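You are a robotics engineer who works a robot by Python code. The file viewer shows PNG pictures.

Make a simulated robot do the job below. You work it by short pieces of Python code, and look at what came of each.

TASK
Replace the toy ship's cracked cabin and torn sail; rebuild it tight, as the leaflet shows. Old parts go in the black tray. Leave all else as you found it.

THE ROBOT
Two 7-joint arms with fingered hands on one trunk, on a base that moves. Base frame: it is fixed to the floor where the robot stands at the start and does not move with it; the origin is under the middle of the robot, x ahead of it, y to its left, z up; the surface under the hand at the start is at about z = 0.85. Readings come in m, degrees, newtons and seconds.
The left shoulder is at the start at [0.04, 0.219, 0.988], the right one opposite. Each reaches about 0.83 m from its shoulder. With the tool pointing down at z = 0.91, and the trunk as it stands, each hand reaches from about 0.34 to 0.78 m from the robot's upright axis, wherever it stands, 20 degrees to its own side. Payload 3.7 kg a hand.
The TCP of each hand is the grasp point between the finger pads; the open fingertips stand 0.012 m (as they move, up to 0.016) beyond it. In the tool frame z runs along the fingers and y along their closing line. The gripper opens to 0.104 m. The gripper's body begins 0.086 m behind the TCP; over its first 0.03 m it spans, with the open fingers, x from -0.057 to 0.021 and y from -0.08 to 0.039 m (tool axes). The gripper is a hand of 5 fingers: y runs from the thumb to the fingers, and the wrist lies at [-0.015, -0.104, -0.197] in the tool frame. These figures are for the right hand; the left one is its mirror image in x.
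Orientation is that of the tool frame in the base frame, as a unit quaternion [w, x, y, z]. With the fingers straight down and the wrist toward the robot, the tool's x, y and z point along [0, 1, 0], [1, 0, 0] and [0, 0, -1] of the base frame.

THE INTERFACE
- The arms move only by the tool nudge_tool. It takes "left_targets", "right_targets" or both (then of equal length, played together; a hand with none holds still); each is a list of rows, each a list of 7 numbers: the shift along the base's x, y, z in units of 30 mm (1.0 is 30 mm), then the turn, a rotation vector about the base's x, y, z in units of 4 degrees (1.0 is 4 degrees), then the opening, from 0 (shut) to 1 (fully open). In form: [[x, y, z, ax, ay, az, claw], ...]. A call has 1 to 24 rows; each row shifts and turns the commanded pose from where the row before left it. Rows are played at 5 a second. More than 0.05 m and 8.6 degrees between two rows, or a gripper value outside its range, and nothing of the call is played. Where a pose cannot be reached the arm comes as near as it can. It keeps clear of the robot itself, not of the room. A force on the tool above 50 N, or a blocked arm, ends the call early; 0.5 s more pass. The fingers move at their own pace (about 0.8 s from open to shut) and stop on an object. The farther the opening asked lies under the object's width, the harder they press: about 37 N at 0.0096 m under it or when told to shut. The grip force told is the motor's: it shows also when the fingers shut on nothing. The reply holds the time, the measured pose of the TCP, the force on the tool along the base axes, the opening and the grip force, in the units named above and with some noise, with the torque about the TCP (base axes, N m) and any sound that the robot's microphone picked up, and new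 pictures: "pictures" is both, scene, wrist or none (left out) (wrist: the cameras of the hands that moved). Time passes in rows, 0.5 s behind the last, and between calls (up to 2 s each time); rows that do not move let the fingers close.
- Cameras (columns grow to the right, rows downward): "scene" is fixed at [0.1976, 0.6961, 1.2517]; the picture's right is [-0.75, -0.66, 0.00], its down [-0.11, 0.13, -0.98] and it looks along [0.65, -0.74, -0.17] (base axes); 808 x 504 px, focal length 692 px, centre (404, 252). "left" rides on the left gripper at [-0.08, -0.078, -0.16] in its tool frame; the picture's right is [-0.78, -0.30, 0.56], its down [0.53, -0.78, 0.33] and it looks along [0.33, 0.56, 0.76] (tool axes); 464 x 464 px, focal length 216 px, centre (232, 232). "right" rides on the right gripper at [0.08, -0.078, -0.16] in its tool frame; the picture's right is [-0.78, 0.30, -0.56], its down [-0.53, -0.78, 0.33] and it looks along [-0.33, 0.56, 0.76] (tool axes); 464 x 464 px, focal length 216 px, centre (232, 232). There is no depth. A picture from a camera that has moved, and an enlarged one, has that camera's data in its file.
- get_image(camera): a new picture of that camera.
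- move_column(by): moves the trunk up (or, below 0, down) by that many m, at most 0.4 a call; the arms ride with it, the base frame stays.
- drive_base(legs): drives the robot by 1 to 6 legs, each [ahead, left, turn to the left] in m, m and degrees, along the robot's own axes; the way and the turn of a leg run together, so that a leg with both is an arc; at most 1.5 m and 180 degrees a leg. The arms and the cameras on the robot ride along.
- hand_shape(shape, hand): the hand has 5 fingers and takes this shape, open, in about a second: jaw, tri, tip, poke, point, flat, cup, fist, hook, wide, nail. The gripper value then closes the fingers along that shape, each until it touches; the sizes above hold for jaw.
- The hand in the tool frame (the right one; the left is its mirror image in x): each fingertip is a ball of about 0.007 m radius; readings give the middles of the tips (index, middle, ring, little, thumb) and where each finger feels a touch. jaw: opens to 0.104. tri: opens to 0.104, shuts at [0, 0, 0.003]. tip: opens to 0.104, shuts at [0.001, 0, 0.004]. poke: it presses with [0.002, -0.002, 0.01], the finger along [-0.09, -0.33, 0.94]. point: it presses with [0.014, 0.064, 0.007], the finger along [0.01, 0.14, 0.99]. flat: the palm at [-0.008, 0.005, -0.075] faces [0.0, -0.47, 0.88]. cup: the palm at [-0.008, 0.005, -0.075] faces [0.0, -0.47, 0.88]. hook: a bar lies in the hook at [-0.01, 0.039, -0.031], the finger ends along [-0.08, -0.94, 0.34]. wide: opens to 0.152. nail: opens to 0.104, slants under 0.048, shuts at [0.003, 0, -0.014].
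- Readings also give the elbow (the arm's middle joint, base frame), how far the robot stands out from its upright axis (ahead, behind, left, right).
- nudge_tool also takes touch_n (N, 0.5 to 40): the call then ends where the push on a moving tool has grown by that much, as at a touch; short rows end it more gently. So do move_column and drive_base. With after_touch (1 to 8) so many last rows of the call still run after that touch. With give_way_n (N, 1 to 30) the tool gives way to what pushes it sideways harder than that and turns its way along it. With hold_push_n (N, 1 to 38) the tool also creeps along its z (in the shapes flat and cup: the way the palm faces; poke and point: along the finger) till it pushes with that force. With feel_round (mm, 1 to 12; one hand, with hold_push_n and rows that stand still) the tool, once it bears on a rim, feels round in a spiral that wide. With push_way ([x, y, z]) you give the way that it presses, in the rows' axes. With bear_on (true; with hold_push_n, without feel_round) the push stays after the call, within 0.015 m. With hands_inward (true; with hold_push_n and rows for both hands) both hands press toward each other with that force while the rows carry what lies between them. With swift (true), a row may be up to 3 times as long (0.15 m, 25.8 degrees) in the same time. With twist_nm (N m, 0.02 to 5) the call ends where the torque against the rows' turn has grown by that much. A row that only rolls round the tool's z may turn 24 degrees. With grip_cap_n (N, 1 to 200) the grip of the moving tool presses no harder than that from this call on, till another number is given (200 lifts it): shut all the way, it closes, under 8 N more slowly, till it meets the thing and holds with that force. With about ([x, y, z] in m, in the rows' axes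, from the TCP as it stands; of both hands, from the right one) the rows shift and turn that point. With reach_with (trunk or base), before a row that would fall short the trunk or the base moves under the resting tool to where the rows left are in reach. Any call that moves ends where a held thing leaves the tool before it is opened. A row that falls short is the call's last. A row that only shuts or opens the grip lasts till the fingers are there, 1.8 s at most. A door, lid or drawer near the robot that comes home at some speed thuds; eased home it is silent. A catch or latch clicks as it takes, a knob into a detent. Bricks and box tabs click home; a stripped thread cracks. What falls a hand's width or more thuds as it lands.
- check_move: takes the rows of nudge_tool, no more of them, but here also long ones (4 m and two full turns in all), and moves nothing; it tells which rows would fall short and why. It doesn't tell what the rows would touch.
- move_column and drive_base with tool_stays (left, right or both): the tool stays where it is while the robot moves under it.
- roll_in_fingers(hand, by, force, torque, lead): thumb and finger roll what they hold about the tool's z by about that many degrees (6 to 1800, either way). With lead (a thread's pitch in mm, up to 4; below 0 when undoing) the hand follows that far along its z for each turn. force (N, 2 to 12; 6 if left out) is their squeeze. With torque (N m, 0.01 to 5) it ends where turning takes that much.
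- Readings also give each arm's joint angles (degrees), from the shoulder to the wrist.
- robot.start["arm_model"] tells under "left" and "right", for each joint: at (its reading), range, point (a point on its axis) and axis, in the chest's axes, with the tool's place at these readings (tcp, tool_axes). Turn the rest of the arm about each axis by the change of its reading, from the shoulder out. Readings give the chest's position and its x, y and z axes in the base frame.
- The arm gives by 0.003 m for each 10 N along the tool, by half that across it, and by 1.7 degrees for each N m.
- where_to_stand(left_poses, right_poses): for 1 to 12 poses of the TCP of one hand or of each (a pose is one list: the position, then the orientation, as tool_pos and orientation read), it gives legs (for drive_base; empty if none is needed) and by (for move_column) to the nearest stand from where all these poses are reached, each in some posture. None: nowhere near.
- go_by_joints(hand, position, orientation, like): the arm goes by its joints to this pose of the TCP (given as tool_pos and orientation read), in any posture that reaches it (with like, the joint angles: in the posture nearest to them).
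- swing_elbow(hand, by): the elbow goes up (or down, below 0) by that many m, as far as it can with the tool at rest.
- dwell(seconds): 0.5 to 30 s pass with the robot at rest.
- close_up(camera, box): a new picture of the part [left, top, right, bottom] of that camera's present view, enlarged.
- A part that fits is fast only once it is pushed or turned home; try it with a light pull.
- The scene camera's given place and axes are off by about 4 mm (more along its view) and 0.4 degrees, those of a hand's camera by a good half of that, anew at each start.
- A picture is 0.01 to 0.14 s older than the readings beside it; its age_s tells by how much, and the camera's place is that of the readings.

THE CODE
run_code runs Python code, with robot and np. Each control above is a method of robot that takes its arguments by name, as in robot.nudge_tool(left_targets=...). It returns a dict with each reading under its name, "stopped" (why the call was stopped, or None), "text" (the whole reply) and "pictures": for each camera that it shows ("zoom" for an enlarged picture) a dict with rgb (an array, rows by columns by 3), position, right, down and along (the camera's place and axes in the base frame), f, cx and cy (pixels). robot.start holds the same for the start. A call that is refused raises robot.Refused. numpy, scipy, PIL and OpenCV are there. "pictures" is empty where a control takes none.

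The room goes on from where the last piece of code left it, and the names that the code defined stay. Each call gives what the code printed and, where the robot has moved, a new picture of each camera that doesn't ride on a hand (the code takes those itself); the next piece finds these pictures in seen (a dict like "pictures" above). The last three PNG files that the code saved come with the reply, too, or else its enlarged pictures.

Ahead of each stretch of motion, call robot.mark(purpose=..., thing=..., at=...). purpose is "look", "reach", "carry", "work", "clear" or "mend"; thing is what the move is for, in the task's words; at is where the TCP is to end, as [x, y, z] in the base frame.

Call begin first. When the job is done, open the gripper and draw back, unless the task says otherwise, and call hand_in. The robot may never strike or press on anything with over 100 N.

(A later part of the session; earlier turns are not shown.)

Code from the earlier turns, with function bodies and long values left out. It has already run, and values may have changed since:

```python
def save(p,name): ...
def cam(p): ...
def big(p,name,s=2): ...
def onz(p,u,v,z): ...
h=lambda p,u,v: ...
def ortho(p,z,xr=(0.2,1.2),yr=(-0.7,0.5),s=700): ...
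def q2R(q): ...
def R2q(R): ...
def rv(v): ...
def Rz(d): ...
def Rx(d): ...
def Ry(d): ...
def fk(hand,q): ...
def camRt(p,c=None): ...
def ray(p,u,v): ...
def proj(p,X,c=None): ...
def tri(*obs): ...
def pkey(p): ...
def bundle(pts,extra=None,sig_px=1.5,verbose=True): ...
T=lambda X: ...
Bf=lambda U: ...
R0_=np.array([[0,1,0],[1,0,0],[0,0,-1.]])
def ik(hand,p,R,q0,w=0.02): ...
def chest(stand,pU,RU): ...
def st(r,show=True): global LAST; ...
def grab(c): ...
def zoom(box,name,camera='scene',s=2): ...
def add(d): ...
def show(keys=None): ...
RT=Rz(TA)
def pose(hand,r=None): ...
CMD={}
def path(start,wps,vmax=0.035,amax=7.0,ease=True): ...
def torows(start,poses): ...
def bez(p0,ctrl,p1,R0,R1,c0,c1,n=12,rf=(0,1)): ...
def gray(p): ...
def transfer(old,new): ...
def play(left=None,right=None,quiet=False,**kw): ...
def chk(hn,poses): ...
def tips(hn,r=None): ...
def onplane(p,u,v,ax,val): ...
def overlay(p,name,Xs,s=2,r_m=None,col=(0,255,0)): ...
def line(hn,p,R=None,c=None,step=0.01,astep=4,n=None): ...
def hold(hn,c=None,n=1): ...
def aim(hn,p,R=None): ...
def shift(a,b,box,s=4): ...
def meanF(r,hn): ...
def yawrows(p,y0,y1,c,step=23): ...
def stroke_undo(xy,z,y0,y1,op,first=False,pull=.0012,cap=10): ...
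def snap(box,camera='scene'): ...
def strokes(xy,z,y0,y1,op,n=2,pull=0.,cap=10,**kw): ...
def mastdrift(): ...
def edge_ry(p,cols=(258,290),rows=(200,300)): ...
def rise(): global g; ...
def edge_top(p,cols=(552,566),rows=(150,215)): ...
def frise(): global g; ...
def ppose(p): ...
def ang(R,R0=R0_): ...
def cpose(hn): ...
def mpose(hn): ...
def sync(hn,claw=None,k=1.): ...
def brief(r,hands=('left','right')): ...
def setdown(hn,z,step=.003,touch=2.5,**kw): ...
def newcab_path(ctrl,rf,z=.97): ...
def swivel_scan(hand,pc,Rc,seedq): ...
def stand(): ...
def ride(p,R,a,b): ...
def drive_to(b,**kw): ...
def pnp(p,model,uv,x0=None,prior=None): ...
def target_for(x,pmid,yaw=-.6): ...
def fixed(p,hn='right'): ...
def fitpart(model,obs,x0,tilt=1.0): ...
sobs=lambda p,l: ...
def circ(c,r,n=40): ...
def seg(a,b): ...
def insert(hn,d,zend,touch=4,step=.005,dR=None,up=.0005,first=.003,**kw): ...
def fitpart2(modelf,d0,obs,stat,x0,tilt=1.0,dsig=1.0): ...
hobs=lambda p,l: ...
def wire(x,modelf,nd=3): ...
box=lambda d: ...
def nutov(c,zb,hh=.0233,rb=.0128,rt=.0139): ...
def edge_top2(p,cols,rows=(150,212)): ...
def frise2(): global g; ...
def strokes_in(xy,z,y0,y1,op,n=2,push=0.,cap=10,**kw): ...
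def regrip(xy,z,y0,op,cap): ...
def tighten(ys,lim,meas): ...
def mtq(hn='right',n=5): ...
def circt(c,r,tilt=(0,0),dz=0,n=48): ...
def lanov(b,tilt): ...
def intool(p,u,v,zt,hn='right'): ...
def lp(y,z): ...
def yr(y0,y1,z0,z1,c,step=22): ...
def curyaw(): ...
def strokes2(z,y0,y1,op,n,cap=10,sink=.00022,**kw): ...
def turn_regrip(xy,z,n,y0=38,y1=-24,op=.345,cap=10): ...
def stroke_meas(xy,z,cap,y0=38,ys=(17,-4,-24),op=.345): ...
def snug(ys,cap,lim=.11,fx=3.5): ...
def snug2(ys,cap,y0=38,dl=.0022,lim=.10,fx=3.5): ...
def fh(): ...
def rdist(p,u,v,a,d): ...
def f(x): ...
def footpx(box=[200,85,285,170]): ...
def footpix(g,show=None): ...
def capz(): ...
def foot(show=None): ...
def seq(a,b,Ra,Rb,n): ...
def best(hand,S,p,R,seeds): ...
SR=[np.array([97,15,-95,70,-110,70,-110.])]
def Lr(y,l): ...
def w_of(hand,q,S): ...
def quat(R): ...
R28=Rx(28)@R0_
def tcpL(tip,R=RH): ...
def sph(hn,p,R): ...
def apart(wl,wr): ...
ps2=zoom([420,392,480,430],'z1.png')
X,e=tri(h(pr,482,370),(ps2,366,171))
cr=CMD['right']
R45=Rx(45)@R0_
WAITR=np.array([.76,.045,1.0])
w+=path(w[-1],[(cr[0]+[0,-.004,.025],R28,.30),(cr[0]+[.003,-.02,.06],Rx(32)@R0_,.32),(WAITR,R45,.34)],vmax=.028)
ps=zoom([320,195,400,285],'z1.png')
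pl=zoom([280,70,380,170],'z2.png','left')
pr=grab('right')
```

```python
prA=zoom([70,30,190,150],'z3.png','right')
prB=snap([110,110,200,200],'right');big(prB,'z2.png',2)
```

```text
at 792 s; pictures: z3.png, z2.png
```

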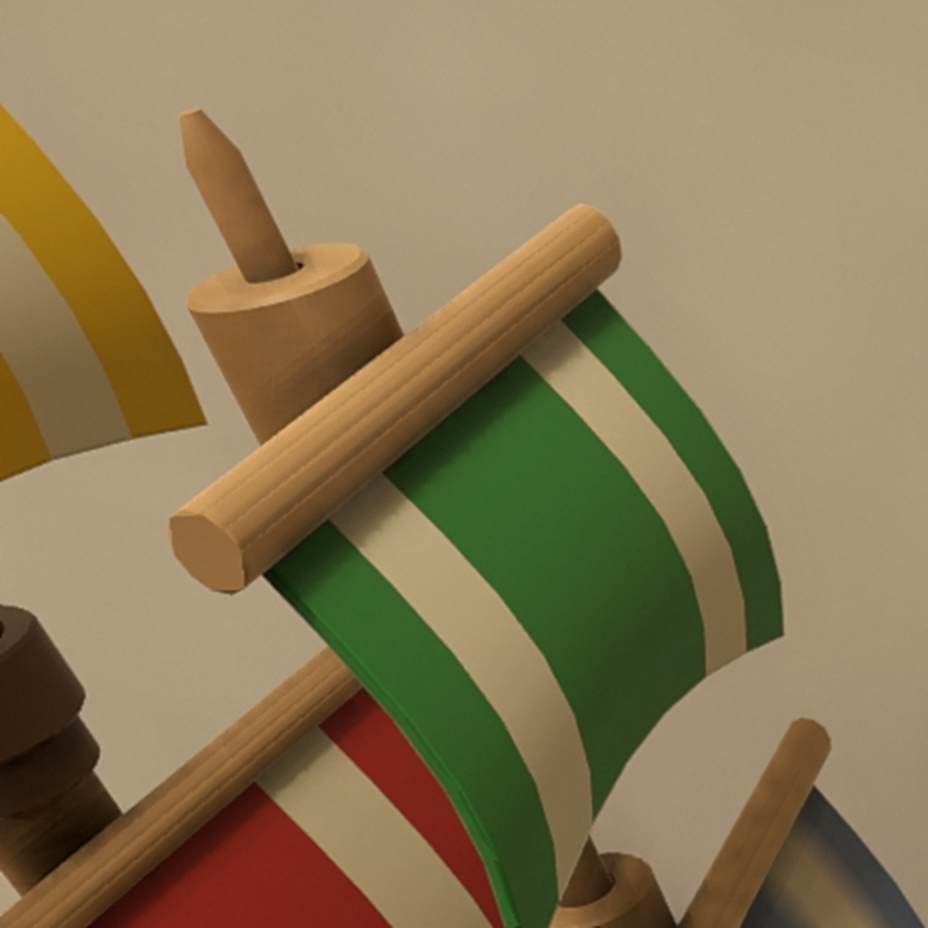

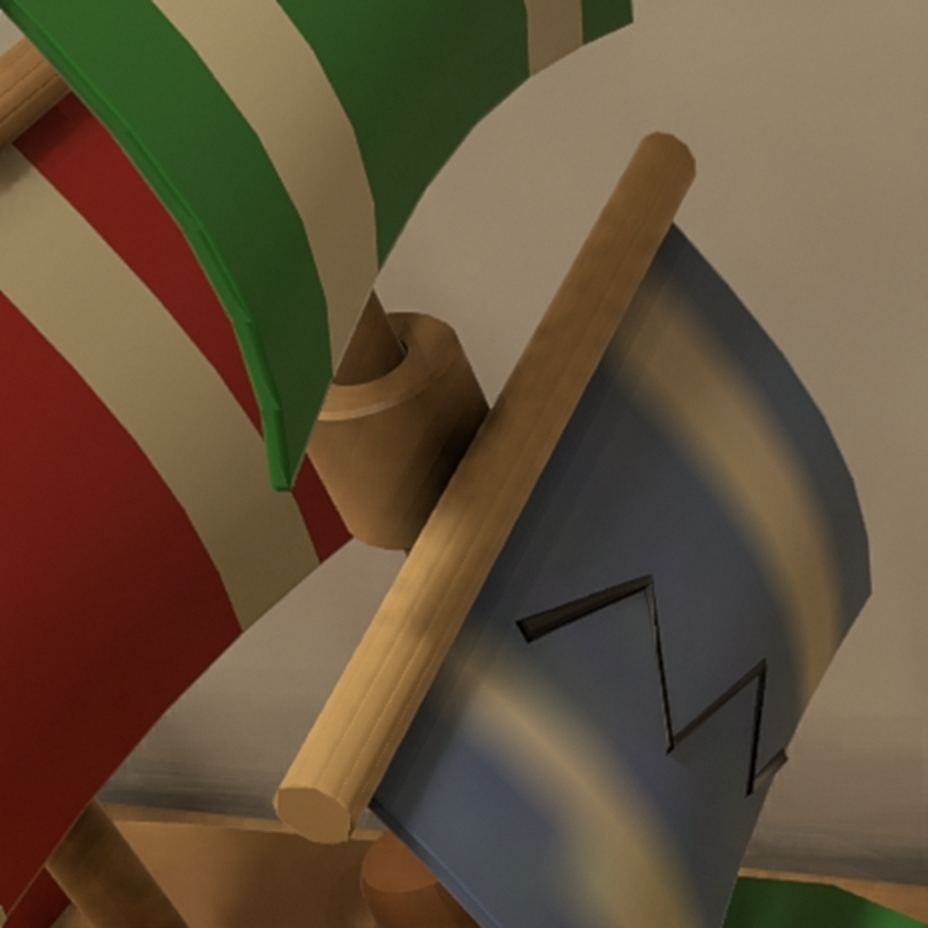

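```python
M={}
for nm,obs in [('tip',[(ps,336.5,42),h(pl,290,272),h(prA,191,112)]),('gtop',[(ps,338,101),h(pl,327,367),h(prA,276,278)]),
  ('gnear',[(ps,508,158),h(pl,681,531),h(prA,208,554)]),('gfar',[(ps,255,122),h(pl,237,212),h(prA,593,235)]),
  ('bnear',[(ps,556,475),h(prB,313,815)]),('bfar',[(ps,210,400),h(pl,296,555),h(prB,667,158)]),('btop',[(ps,339,403),h(pl,450,750),h(prB,375,365)]),
  ('gcorner',[(ps,527,360),h(pl,765,765),h(prB,281,490)])]:
    X,e=tri(*obs);M[nm]=T(X);print(nm,M[nm].round(4),e)
for a in 'gb':
    d=M[a+'far']-M[a+'near'];print(a,'yaw',np.degrees(np.arctan2(d[1],d[0])).round(1),np.linalg.norm(d).round(4))
```

```text
tip [0.8727 0.1716 1.1461] [0.3, 0.5, 0.6]
gtop [0.8725 0.1713 1.1313] [0.3, 0.3, 0.6]
gnear [0.8269 0.1528 1.1202] [0.4, 0.4, 0.7]
gfar [0.9221 0.1638 1.1206] [0.2, 0.4, 0.4]
bnear [0.8128 0.1486 1.0428] [0.7, 0.7]
bfar [0.937  0.1698 1.0449] [0.4, 0.5, 0.5]
btop [0.873  0.1719 1.0542] [0.5, 0.3, 0.7]
gcorner [0.8286 0.1465 1.069 ] [0.7, 0.9, 0.7]
g yaw 6.6 0.0959
b yaw 9.7 0.1259
at 792 s; pictures: none, as the robot has not moved
```

```python
sync('left',k=.6);RG=Rz(6.6)@R0_;CMD['left'][1]=Rz(4)@R0_
GG=np.array([.8725,.1713,1.1245])-RG@np.array([0,-.0016,.0035])
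w=path(tuple(CMD['left']),[([.79,.225,1.20],RG,.36),([.86,.18,1.19],RG,.35),(GG+[0,0,.028],RG,.34)],vmax=.028)
if chk('left',w):
    robot.mark(purpose='reach',thing='green sail',at=[float(x) for x in Bf(GG)])
    r=play(w+[w[-1]],None)
    pl=zoom([174,205,314,345],'z2.png','left');prA=zoom([60,0,200,140],'z3.png','right')
    overlay(pl,'z2.png',[circ([.8725,.1713,1.1313],.0107),Bf(M['tip']),Bf(M['gnear'])])
```

```text
left 10 rows: every row is in reach
t=795.0 stopped=None
 left p=[0.8738 0.1725 1.157 ] F=[-0.3 -0.7  0.1] M=[ 0.   -0.01  0.03] gap=0.0355 grip=0.0 q=[ 114   15 -103   58   85  -73   50] dcmd=[-0.3  1.   1. ] mm, [-0.1  0.2 -0.4] deg
at 795 s; pictures: scene, z3.png, z2.png
```

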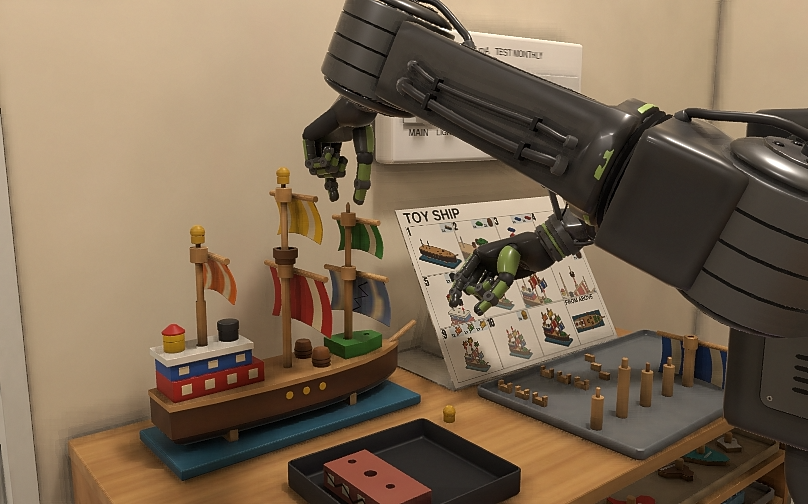

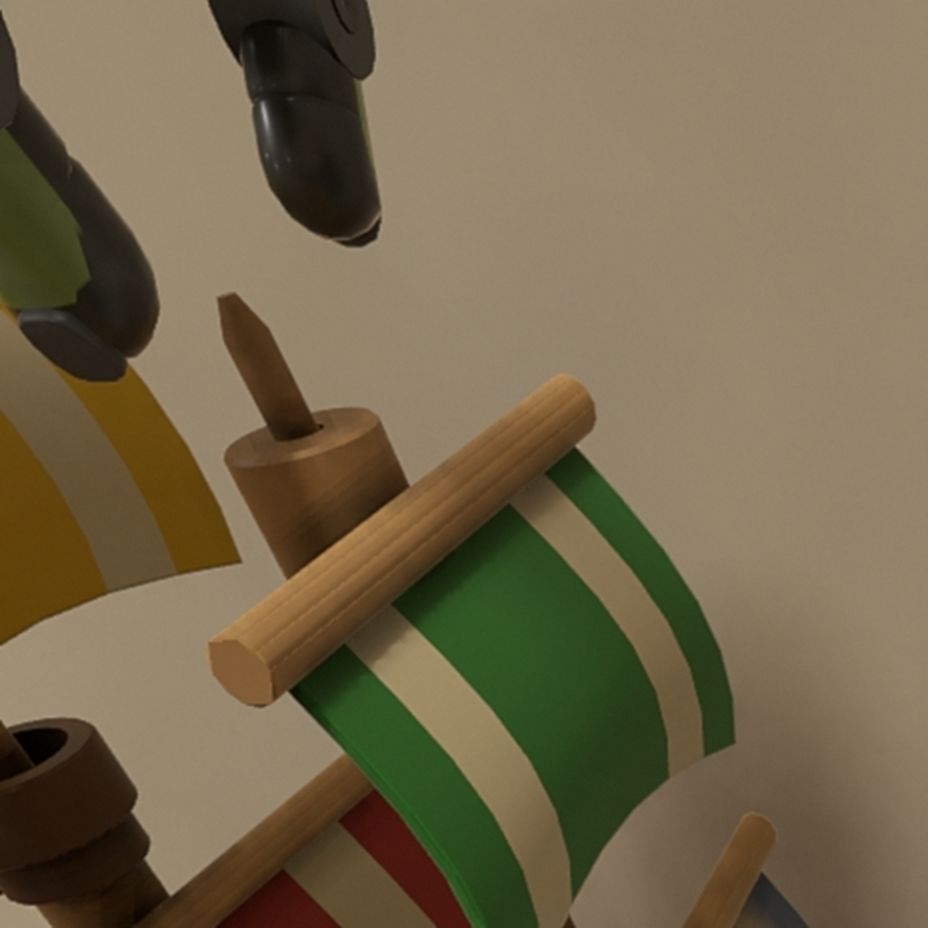

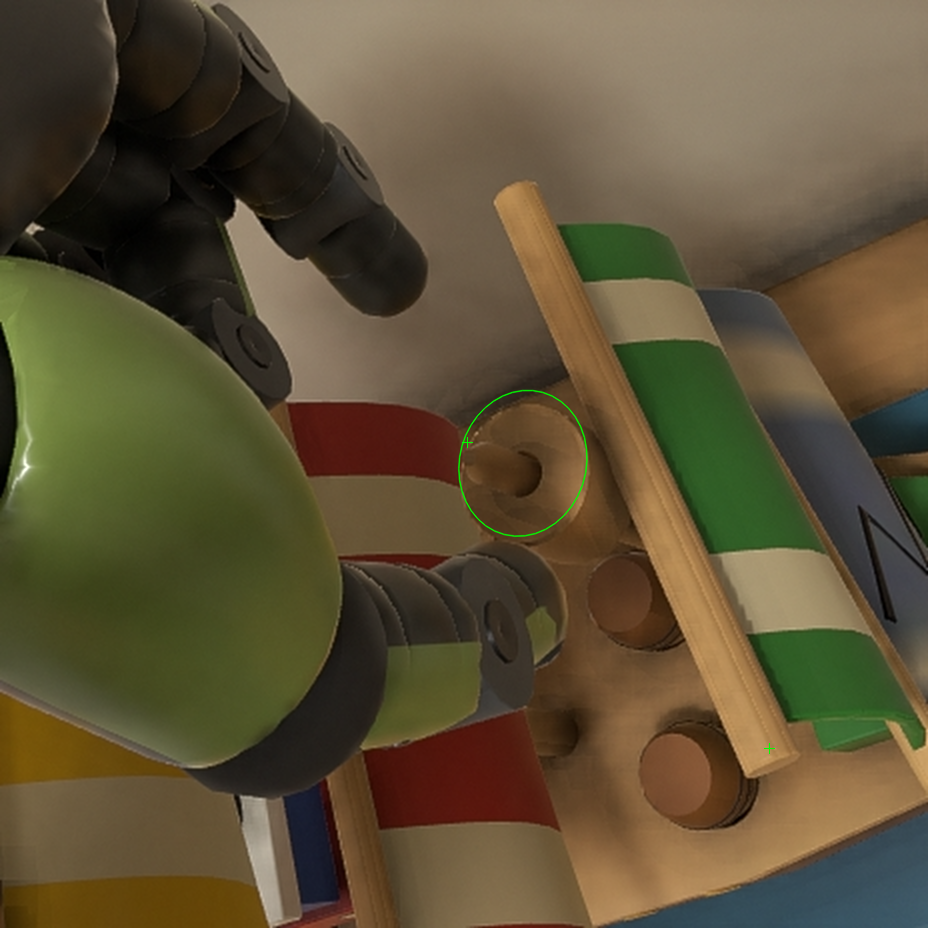

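```python
c0=T(onz(*h(pl,523,472),1.1313));pm,Rm=ppose(pl);ft=(np.array(LAST['left_fingertips'][0])+np.array(LAST['left_fingertips'][4]))/2
print(c0.round(4),pm.round(4),ft)
pc=pm+Rm@np.array([0,-.0016,.0035]);d=np.r_[c0[:2],1.1245]-pc;print(d.round(4))
GG=CMD['left'][0]+d
w=path(tuple(CMD['left']),[(GG+[0,0,.014],RG,.335),(GG,RG,.33)],vmax=.01)+[(GG,RG,.33),(GG,RG,0.)]
r=play(w,None,grip_cap_n=10);print(r['left_fingertips'][0],r['left_fingertips'][4])
GREF=zoom([174,205,314,345],'z2.png','left');prA=zoom([60,10,200,150],'z3.png','right');ps=zoom([320,185,400,275],'z1.png')
```

```text
[0.871  0.1715 1.1313] [0.8731 0.173  1.157 ] [-0.0008 -0.0006  0.0034]
[-0.0005 -0.0013 -0.029 ]
t=797.2 stopped=None
 left p=[0.8748 0.1711 1.1268] F=[ 0.5  0.4 -0.1] M=[ 0.01 -0.04  0.02] gap=0.0140 grip=10.3 q=[ 112   16 -103   61   83  -70   54] dcmd=[ 1.3  1.  -0.2] mm, [-0.1  0.1 -0.4] deg
  > left_mean force: [-0.02, 0.11, 0.09]
  > left_touch: [[0.0016, 0.0108, 0.0033], -, -, -, [0.0018, -0.012, 0.0032]]
  > right_mean force: [0.04, -0.24, 0.03]
[-0.0005, 0.0144, 0.0043] [0.0003, -0.0175, 0.003]
at 797 s; pictures: scene, z2.png, z3.png, z1.png
```

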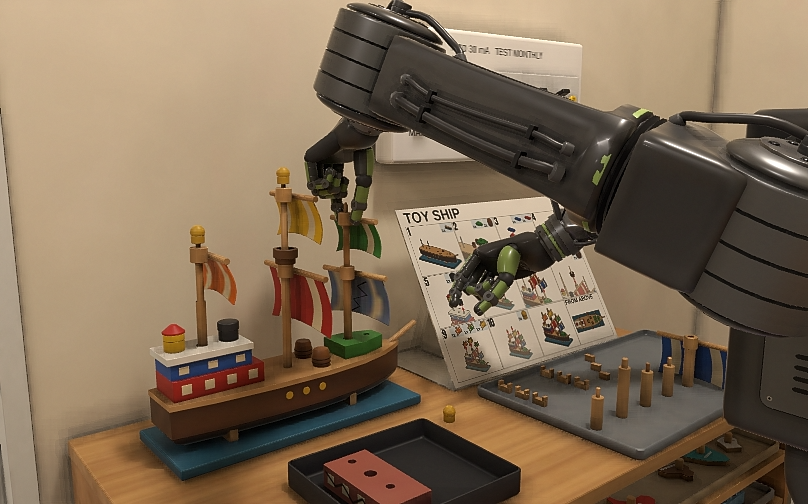

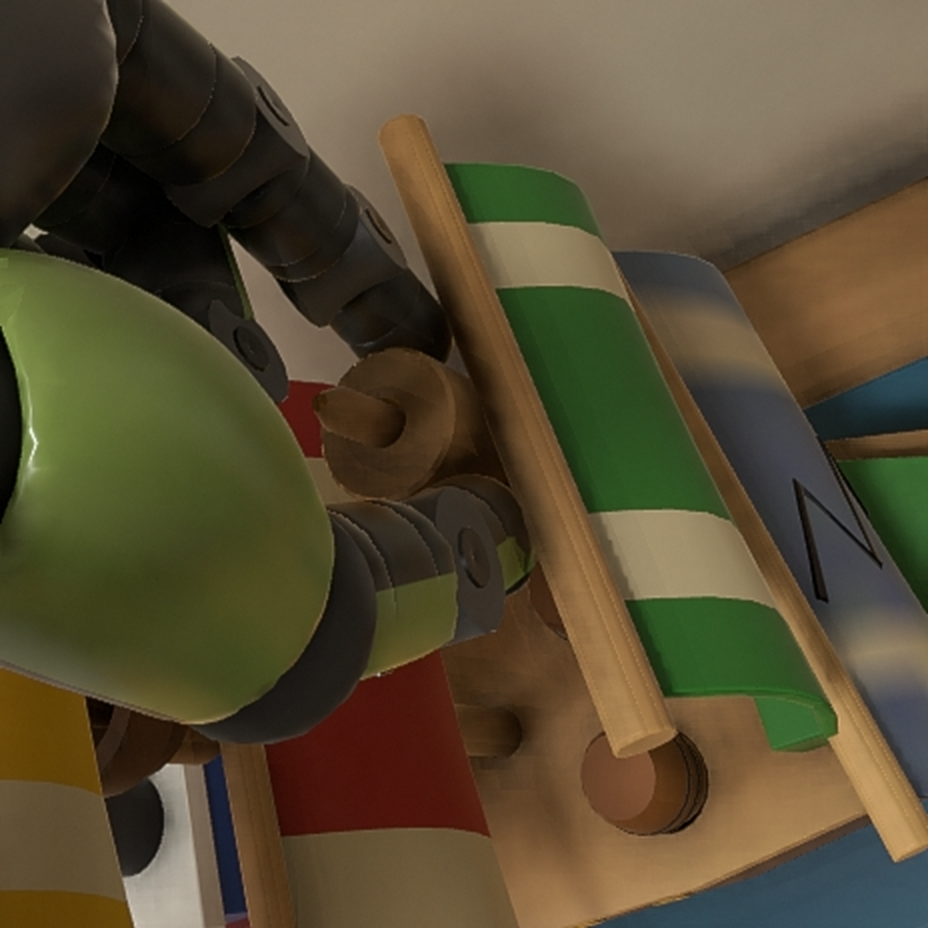

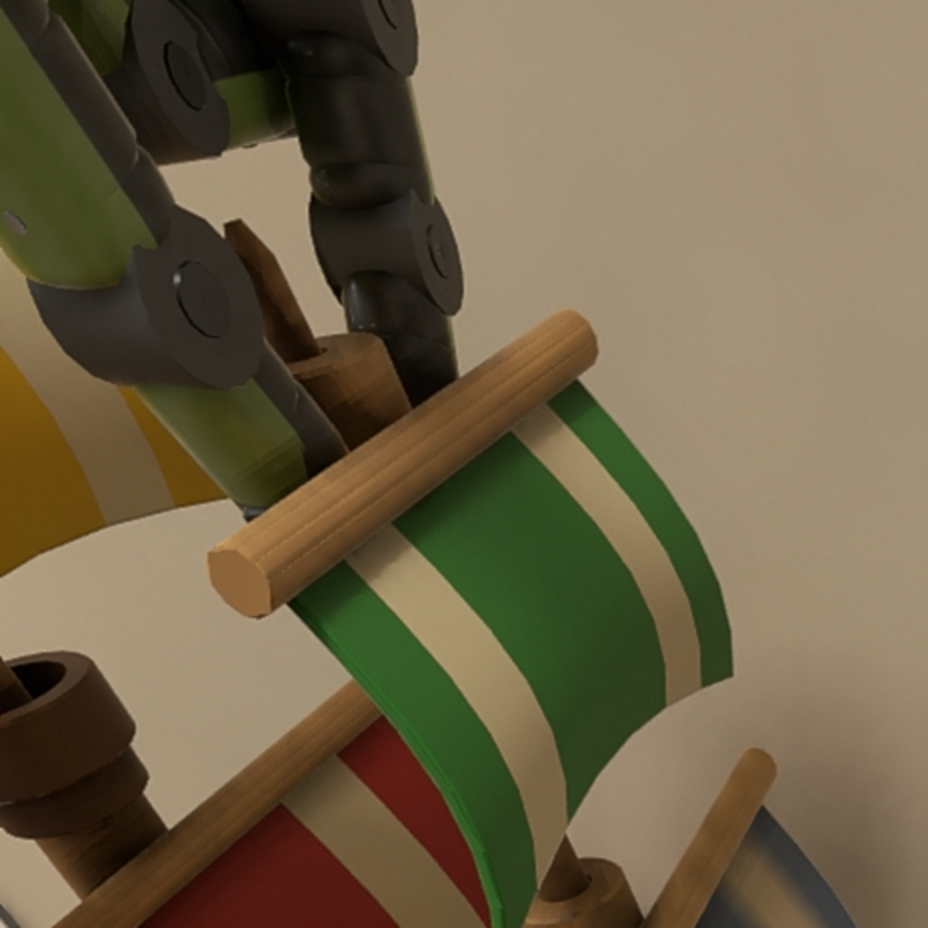

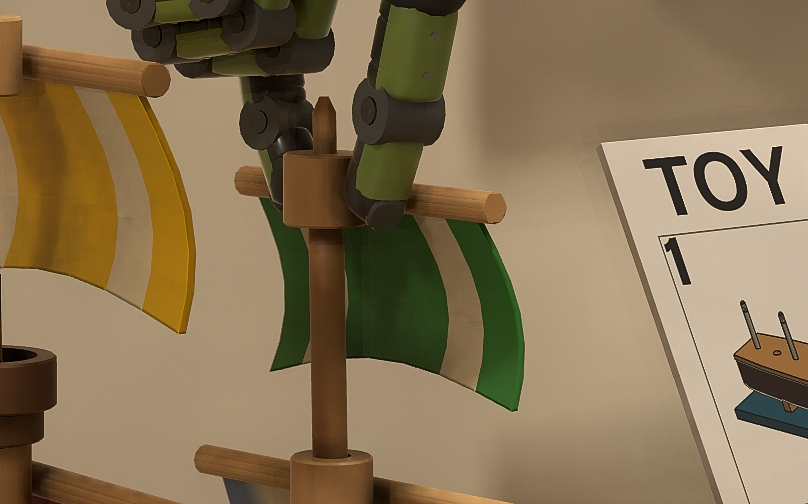

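```python
robot.mark(purpose='carry',thing='green sail',at=[float(x) for x in Bf([.70,.36,1.20])])
b0=snap([320,250,380,300])
r=play(line('left',GG+[0,-.0005,.014],step=.005),None,touch_n=4)
b1=snap([320,250,380,300]);print(shift(b0,b1,[300,130,420,330]))
ps=zoom([320,185,400,275],'z1.png');pl=zoom([174,205,314,345],'z2.png','left')
```

```text
t=798.3 stopped=None
 left p=[0.8736 0.1706 1.141 ] F=[-1.2 -0.5  0.3] M=[-0.01  0.02  0.03] gap=0.0140 grip=5.9 q=[ 113   16 -102   60   83  -72   52] dcmd=[0. 1. 0.] mm, [-0.1  0.2 -0.4] deg
  > left_touch: [[0.0005, 0.0113, 0.0037], -, -, -, [0.0006, -0.0112, 0.0049]]
(array([-0.3433, -0.2992], dtype=float32), 0.9870178699493408)
at 798 s; pictures: scene, z1.png, z2.png
```

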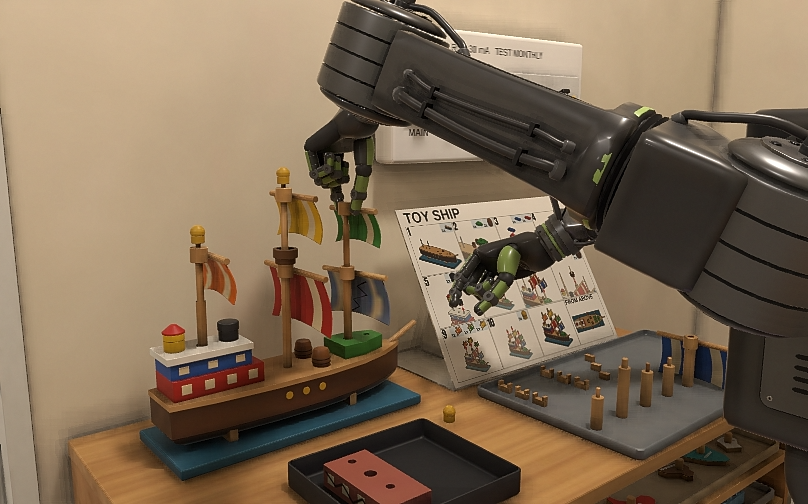

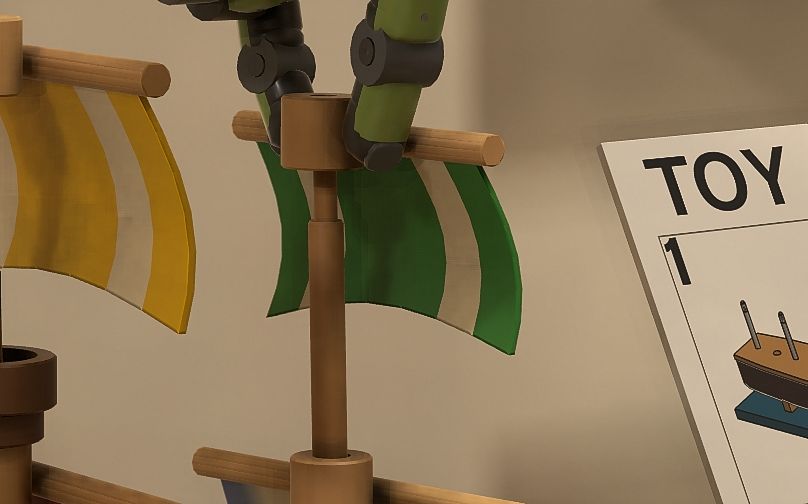

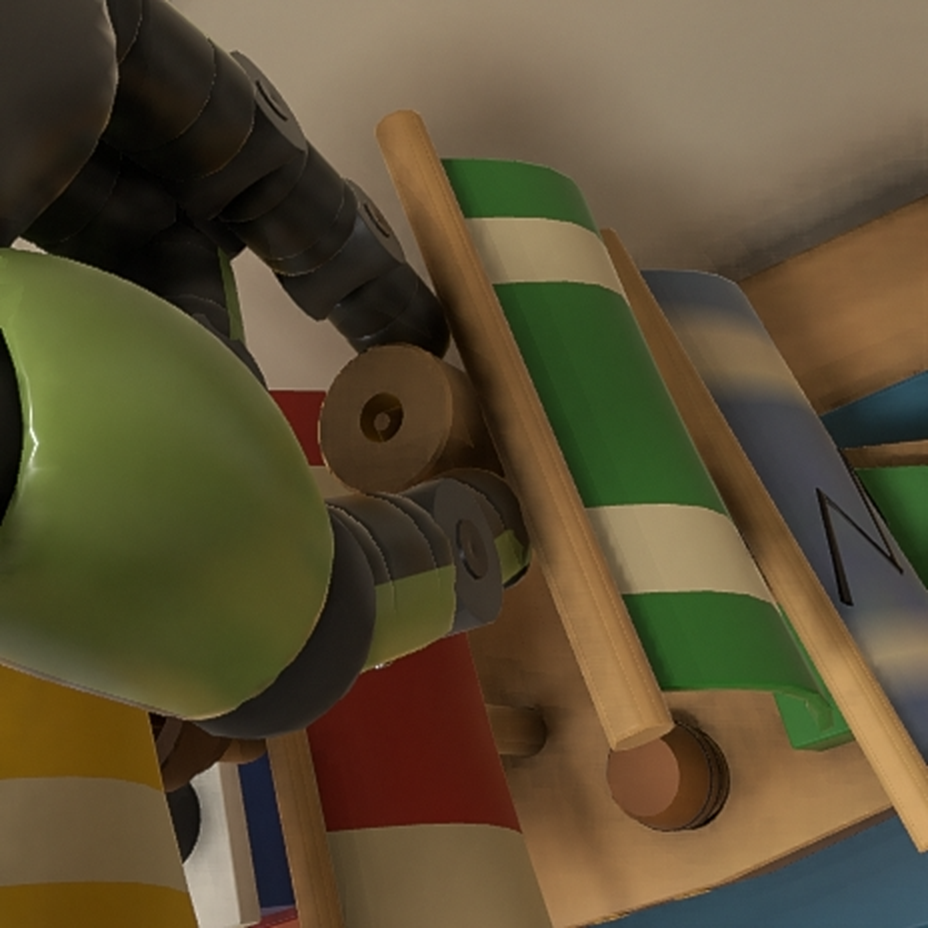

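```python
X,e=tri(h(pr,585,78),(grab('scene'),395.5,210));print('leaflet corner',T(X).round(3),e)
cl=CMD['left'];cr=CMD['right']
HOLDL=np.array([.70,.37,1.19]);RHL=Rz(-8)@R0_
wl=path(tuple(cl),[(cl[0]+[0,0,.015],RG,0.),(cl[0]+[0,0,.033],RG,0.)],vmax=.011,ease=False)
wl+=path(wl[-1],[([.85,.166,1.183],RG,0.),([.79,.163,1.188],RG,0.),([.735,.21,1.19],Rz(3)@R0_,0.),([.71,.30,1.19],Rz(-4)@R0_,0.),(HOLDL,RHL,0.)],vmax=.028)
RB=Rz(10)@Rx(42)@R0_
BCo=np.array([.8733,.1735,1.0495]);GB=BCo-RB@np.array([0,-.0016,.0035]);PREB=GB-.032*RB[:,2]
wr=path(tuple(cr),[([.79,.07,1.09],Rz(4)@R45,.34),([.865,.125,1.105],RB,.34),(PREB,RB,.34)],vmax=.028)
wr=[tuple(cr)]*10+wr
wl,wr=apart(wl,wr+[wr[-1]]);chk('left',wl);chk('right',wr)
S=(*stand(),LAST['chest position'][2])
for yaw in (0,10):
  for ln in (-5,-12,-18):
    b=best('right',S,[.63,.253,.876],Rz(yaw)@Rx(ln)@R0_,SR);print(yaw,ln,round(b[0]),b[1].round())
```

```text
leaflet corner [0.957 0.02  1.116] [0.9, 0.9]
apart [154 161 169 165 158 150 147 153 163 177 185 189 199 212 231 246 249 237 227 223 223]
left 21 rows: every row is in reach
right 21 rows: every row is in reach
0 -5 6 [  79.  -17. -101.   77. -135.   90.  -82.]
0 -12 1 [  80.  -22. -103.   70. -132.   93.  -87.]
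0 -18 -7 [  67.  -23.  -90.   67. -151.  103. -100.]
10 -5 9 [  81.  -14. -103.   81. -135.   83.  -88.]
10 -12 4 [  79.  -19. -102.   76. -136.   89.  -94.]
10 -18 0 [  79.  -23. -103.   71. -135.   92.  -98.]
at 798 s; pictures: scene
```

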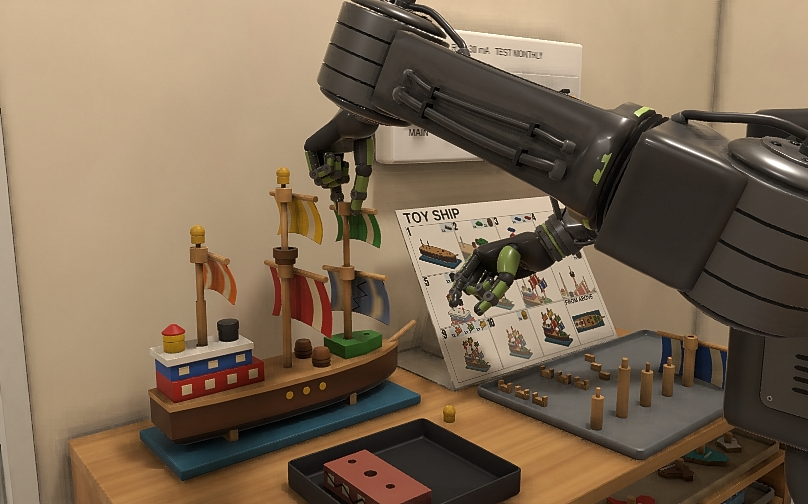

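```python
n1=11
r=play(wl[:n1],None,quiet=True);print(r['stopped'],r['left_finger_gap'],r['left_grip_force'])
if r['stopped'] is None and r['left_finger_gap']>.008:
    robot.mark(purpose='reach',thing='torn sail',at=[float(x) for x in Bf(GB)])
    r=play(wl[n1:]+[wl[-1]],wr[n1-1:])
pr=zoom([140,200,300,360],'z3.png','right');pl=zoom([174,205,314,345],'z2.png','left');ps=zoom([310,190,420,300],'z1.png')
```

```text
None 0.0132 10.1
t=804.3 stopped=None
 left p=[0.7016 0.3714 1.1894] F=[0.2 0.  0.1] M=[ 0.01 -0.02 -0.01] gap=0.0110 grip=10.5 q=[127  63 -98 102  92 -79  32] dcmd=[ 1.6  1.4 -0.6] mm, [0.1 0.2 0. ] deg
 right p=[0.8805 0.152  1.0769] F=[ 0.5 -0.  -0.1] M=[ 0.01 -0.03  0.01] gap=0.0349 grip=0.0 q=[  88   11  -78   53  -87   45 -138] dcmd=[1.5 1.6 1. ] mm, [ 0.2  0.1 -0.2] deg
  > left_touch: [[0.0, 0.01, 0.0037], -, -, -, [-0.0002, -0.0117, 0.0045]]
at 804 s; pictures: scene, z3.png, z2.png, z1.png
```

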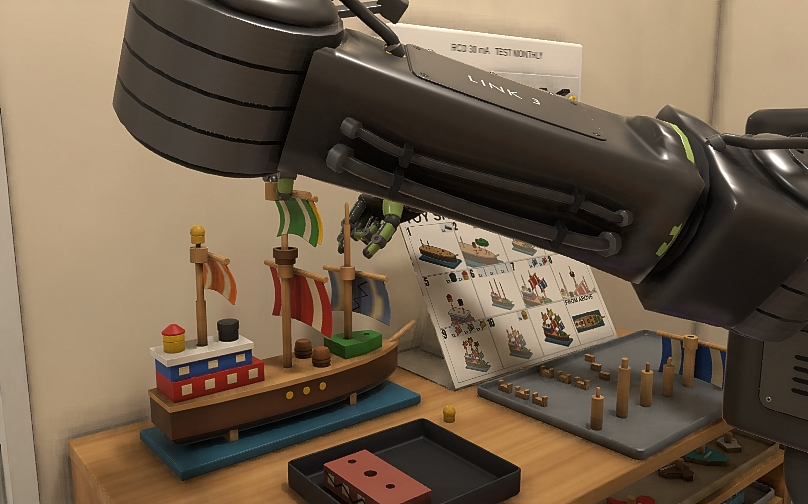

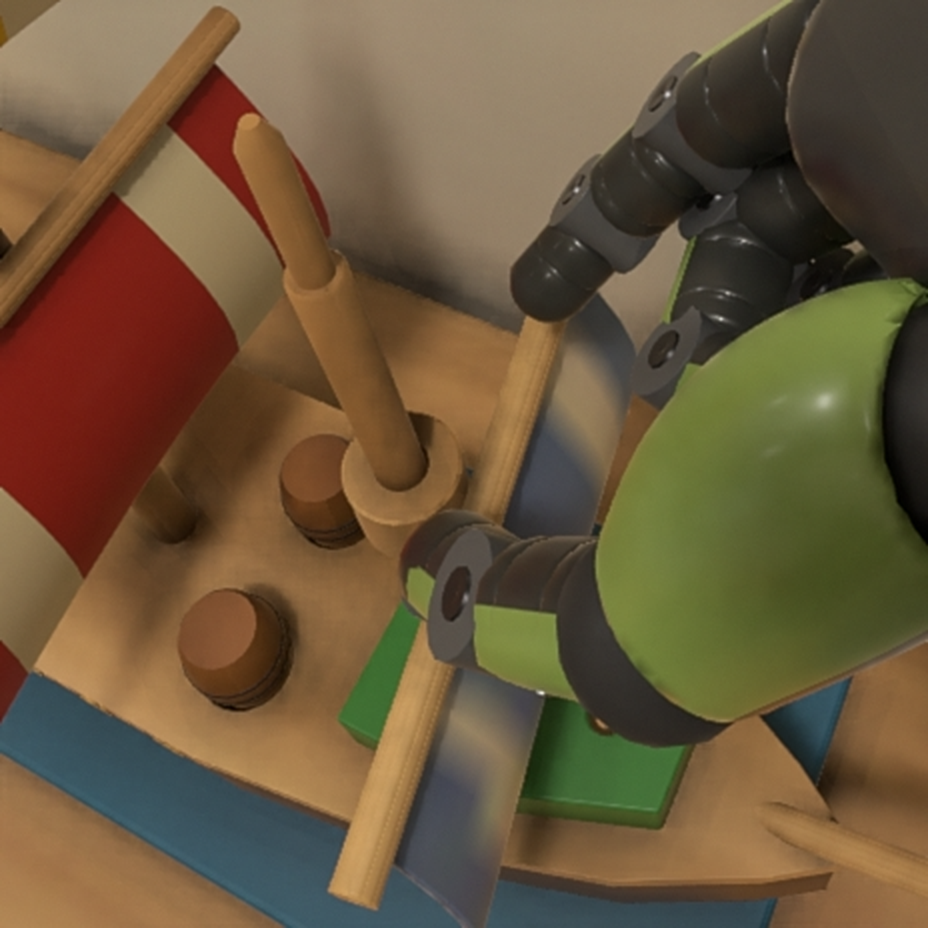

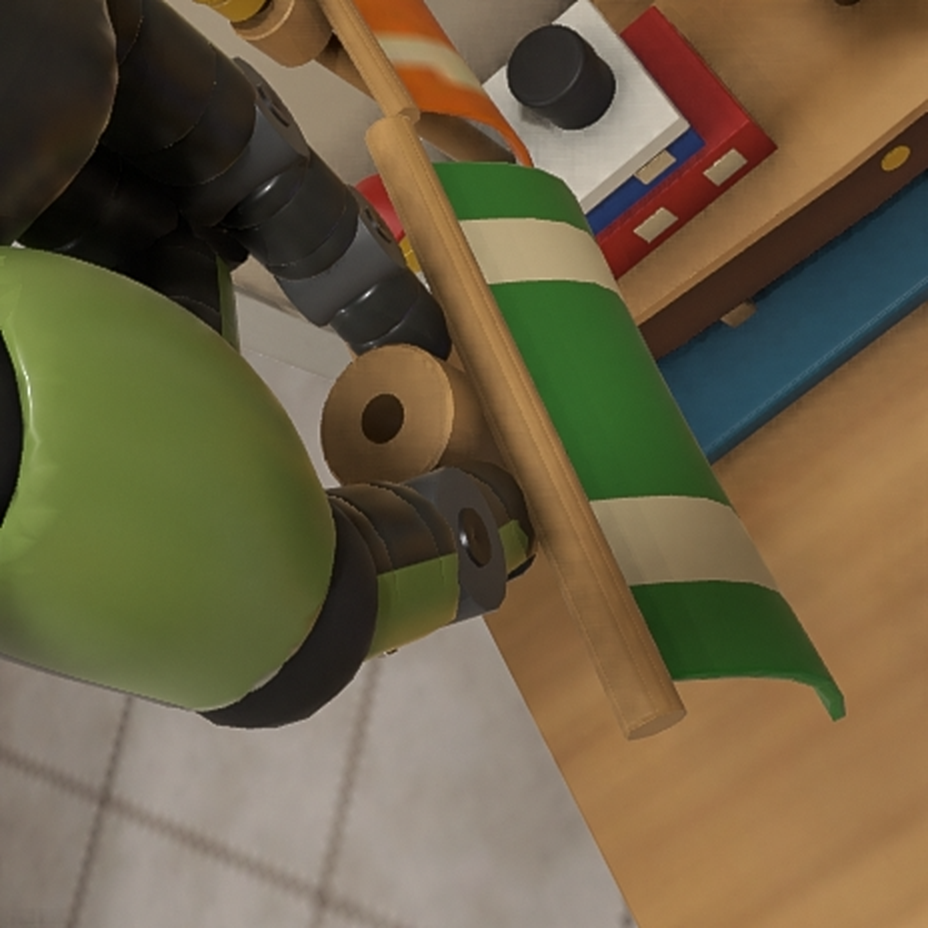

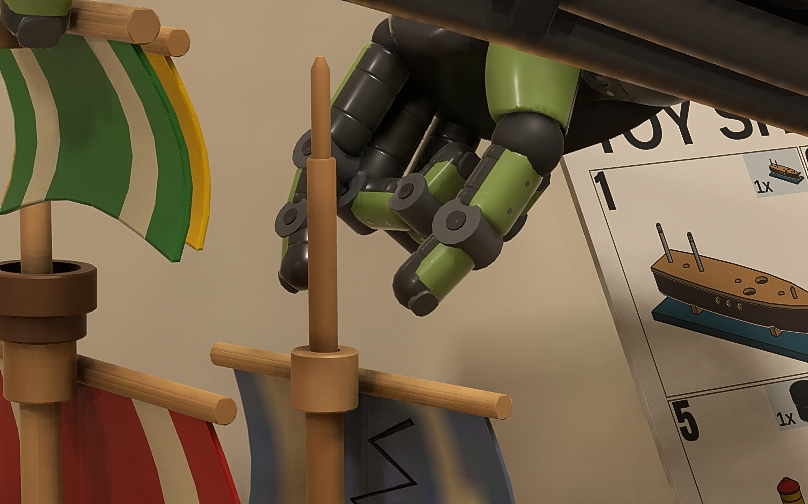

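```python
for nm,a,b in [('btop',(402,469),(325,350)),('tip',(249,122),(320,57)),('bnear',(354,897),(504,406))]:
    X,e=tri(h(pr,*a),(ps,*b));M[nm]=T(X);print(nm,M[nm].round(4),e)
a=T(onz(*h(pr,354,897),1.0435));b=T(onz(*h(pr,540,335),1.0435));print(a,b,np.degrees(np.arctan2(*(b-a)[1::-1])))
c0=T(onz(*h(pr,402,469),1.0545));pm,Rm=ppose(pr);print(c0.round(4),pm.round(4),CMD['right'][0].round(4))
```

```text
btop [0.872  0.1727 1.0555] [0.8, 0.8]
tip [0.8731 0.1728 1.1461] [0.5, 0.5]
bnear [0.8137 0.1485 1.0448] [0.3, 0.3]
[0.8135 0.1486 1.0435] [0.9098 0.1666 1.0435] 10.555780213648953
[0.8717 0.1724 1.0545] [0.8798 0.1523 1.0767] [0.879  0.1504 1.0759]
at 804 s; pictures: none, as the robot has not moved
```

```python
d=np.array([.8718,.1732,1.0503])-(pm+Rm@np.array([0,-.0016,.0035]));GB=CMD['right'][0]+d;print(d.round(4))
w=path(tuple(CMD['right']),[(GB-.014*RB[:,2]+[0,0,.001],RB,.335),(GB,RB,.33)],vmax=.01)+[(GB,RB,.33),(GB,RB,0.)]
r=play(None,w,grip_cap_n=10);print(r['right_fingertips'][0],r['right_fingertips'][4])
BREF=zoom([140,200,300,360],'z3.png','right');b0=snap([310,190,420,300])
F=RT.T@np.array(r['right_wrist_force'])
if r['stopped'] is None and np.linalg.norm(F)<3.5 and r['right_finger_gap']>.008:
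    robot.mark(purpose='carry',thing='torn sail',at=[float(x) for x in Bf([.63,.253,.876])])
    r=play(None,line('right',GB+[0,0,.014],step=.005),touch_n=4)
ps=zoom([310,190,420,300],'z1.png');print(shift(b0,ps,[300,45,340,110]))
```

```text
[-0.006   0.0189 -0.0238]
t=806.9 stopped=None
 right p=[0.8734 0.1702 1.0538] F=[-0.4 -0.3  0.2] M=[ 0.   -0.02  0.01] gap=0.0150 grip=4.9 q=[  86    9  -80   54  -89   42 -136] dcmd=[0.4 0.9 1.8] mm, [ 0.2  0.1 -0.2] deg
  > left_mean force: [0.26, 0.01, -0.12]
  > left_touch: [[0.0012, 0.0108, 0.0044], -, -, -, [0.001, -0.0111, 0.0042]]
  > right_mean force: [-0.17, -0.08, 0.17]
  > right_touch: [[0.0018, 0.01, 0.0042], -, -, -, [0.0024, -0.0108, 0.0046]]
[0.0009, 0.0139, 0.0041] [-0.0001, -0.0163, 0.0031]
t=808.7 stopped=None
 right p=[0.8737 0.1697 1.0681] F=[ 0.2  0.  -0.5] M=[-0.    0.01  0.01] gap=0.0140 grip=8.5 q=[  87   10  -80   54  -89   43 -135] dcmd=[0.7 0.4 2.1] mm, [ 0.2  0.1 -0.2] deg
  > left_touch: [[-0.0006, 0.0099, 0.0036], -, -, -, [0.0011, -0.0111, 0.0045]]
  > right_touch: [[0.0016, 0.0085, 0.0051], -, -, -, [0.0017, -0.0102, 0.0042]]
(array([-222.6096,  199.5855], dtype=float32), 0.899604856967926)
at 809 s; pictures: scene, z3.png, z1.png
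```

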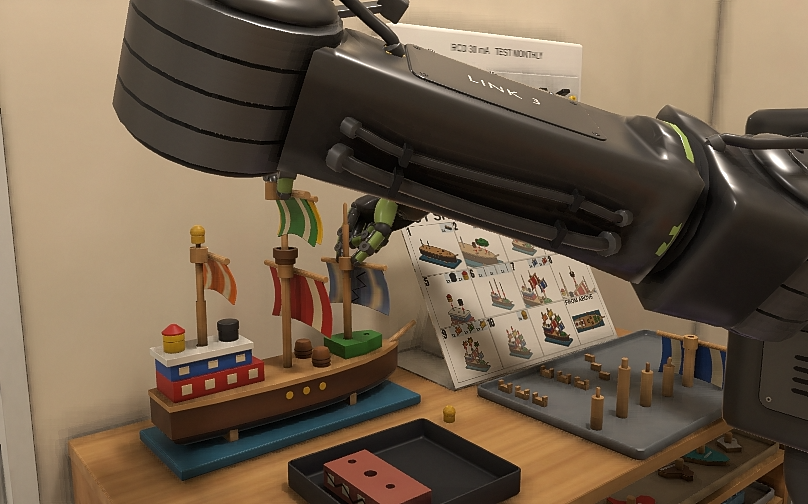

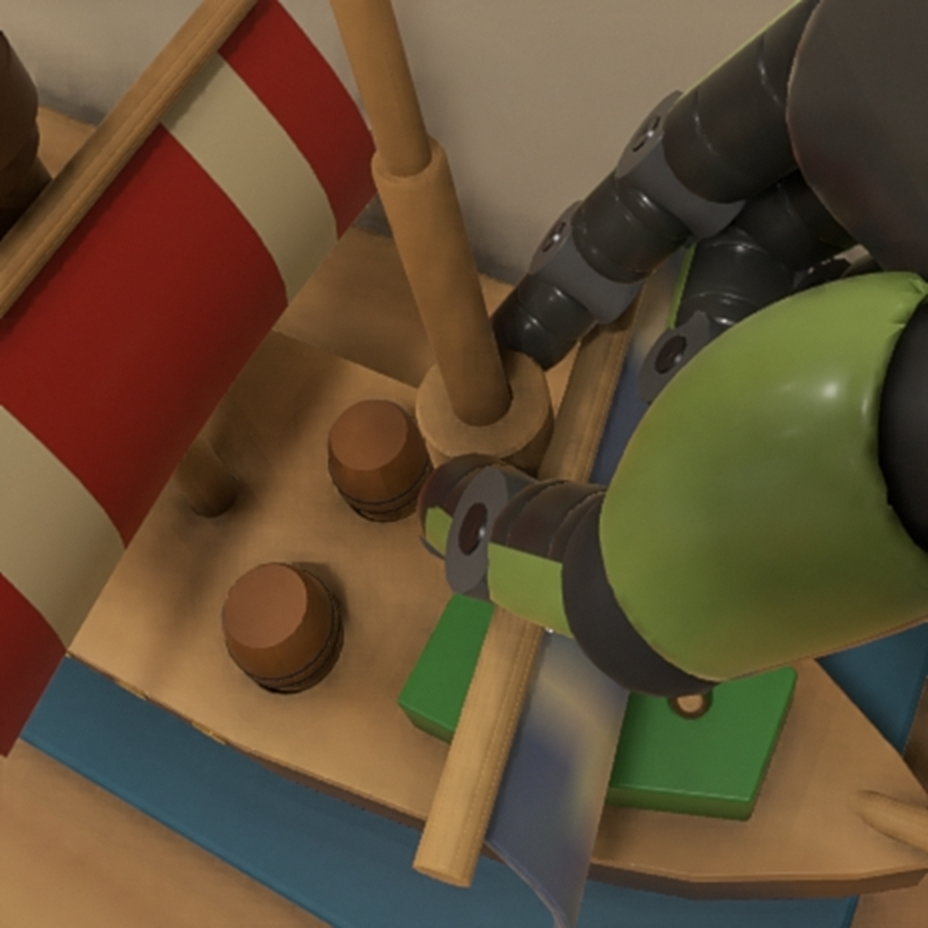

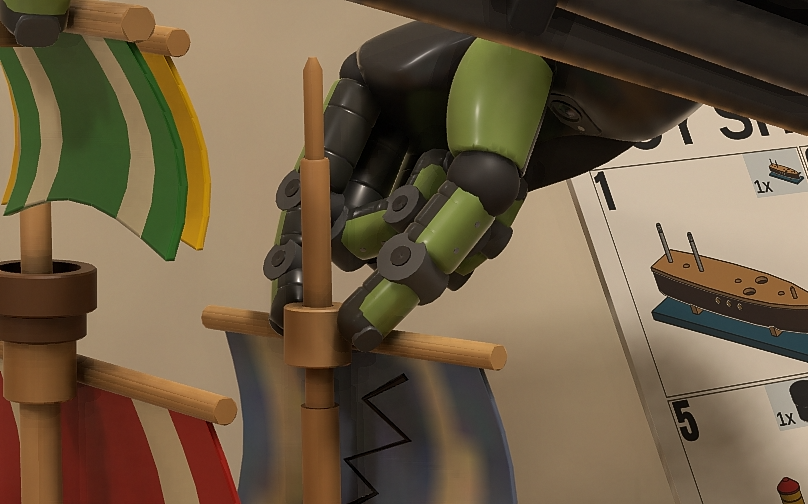

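```python
def tipy():
    g=snap([335,195,360,225]);a=np.asarray(g['rgb']).astype(float);m=(a[...,2]/(a[...,0]+1)<.52)&(a[...,1]/(a[...,0]+1)<.72)&(a[...,0]>90)
    ys,xs=np.nonzero(m[:, 250:560]);y=np.sort(ys)[20];x=xs[ys<y+25].mean()+250
    return onplane(g,x,y,0,.873).round(4)
print(tipy())
G1=GB+[0,-.0008,.042]
r=play(None,line('right',G1,step=.007),quiet=True,touch_n=3.5);print(r['stopped'],r['right_wrist_force'],r['right_finger_gap']);t1=tipy();print(t1)
if r['stopped'] is None and t1[2]<1.149:
    r=play(None,line('right',GB+[0,-.001,.070],step=.007),quiet=True,touch_n=3.5);print(r['stopped'],r['right_wrist_force'],r['right_finger_gap']);print(tipy())
ps=zoom([310,170,420,280],'z1.png');pr=zoom([140,200,300,360],'z3.png','right')
```

```text
[0.873  0.176  1.1464]
None [0.3, 0.2, 0.1] 0.014
[0.873  0.1751 1.1464]
None [0.1, 0.5, -0.3] 0.0141
[0.873  0.1744 1.1463]
at 812 s; pictures: scene, z1.png, z3.png
```

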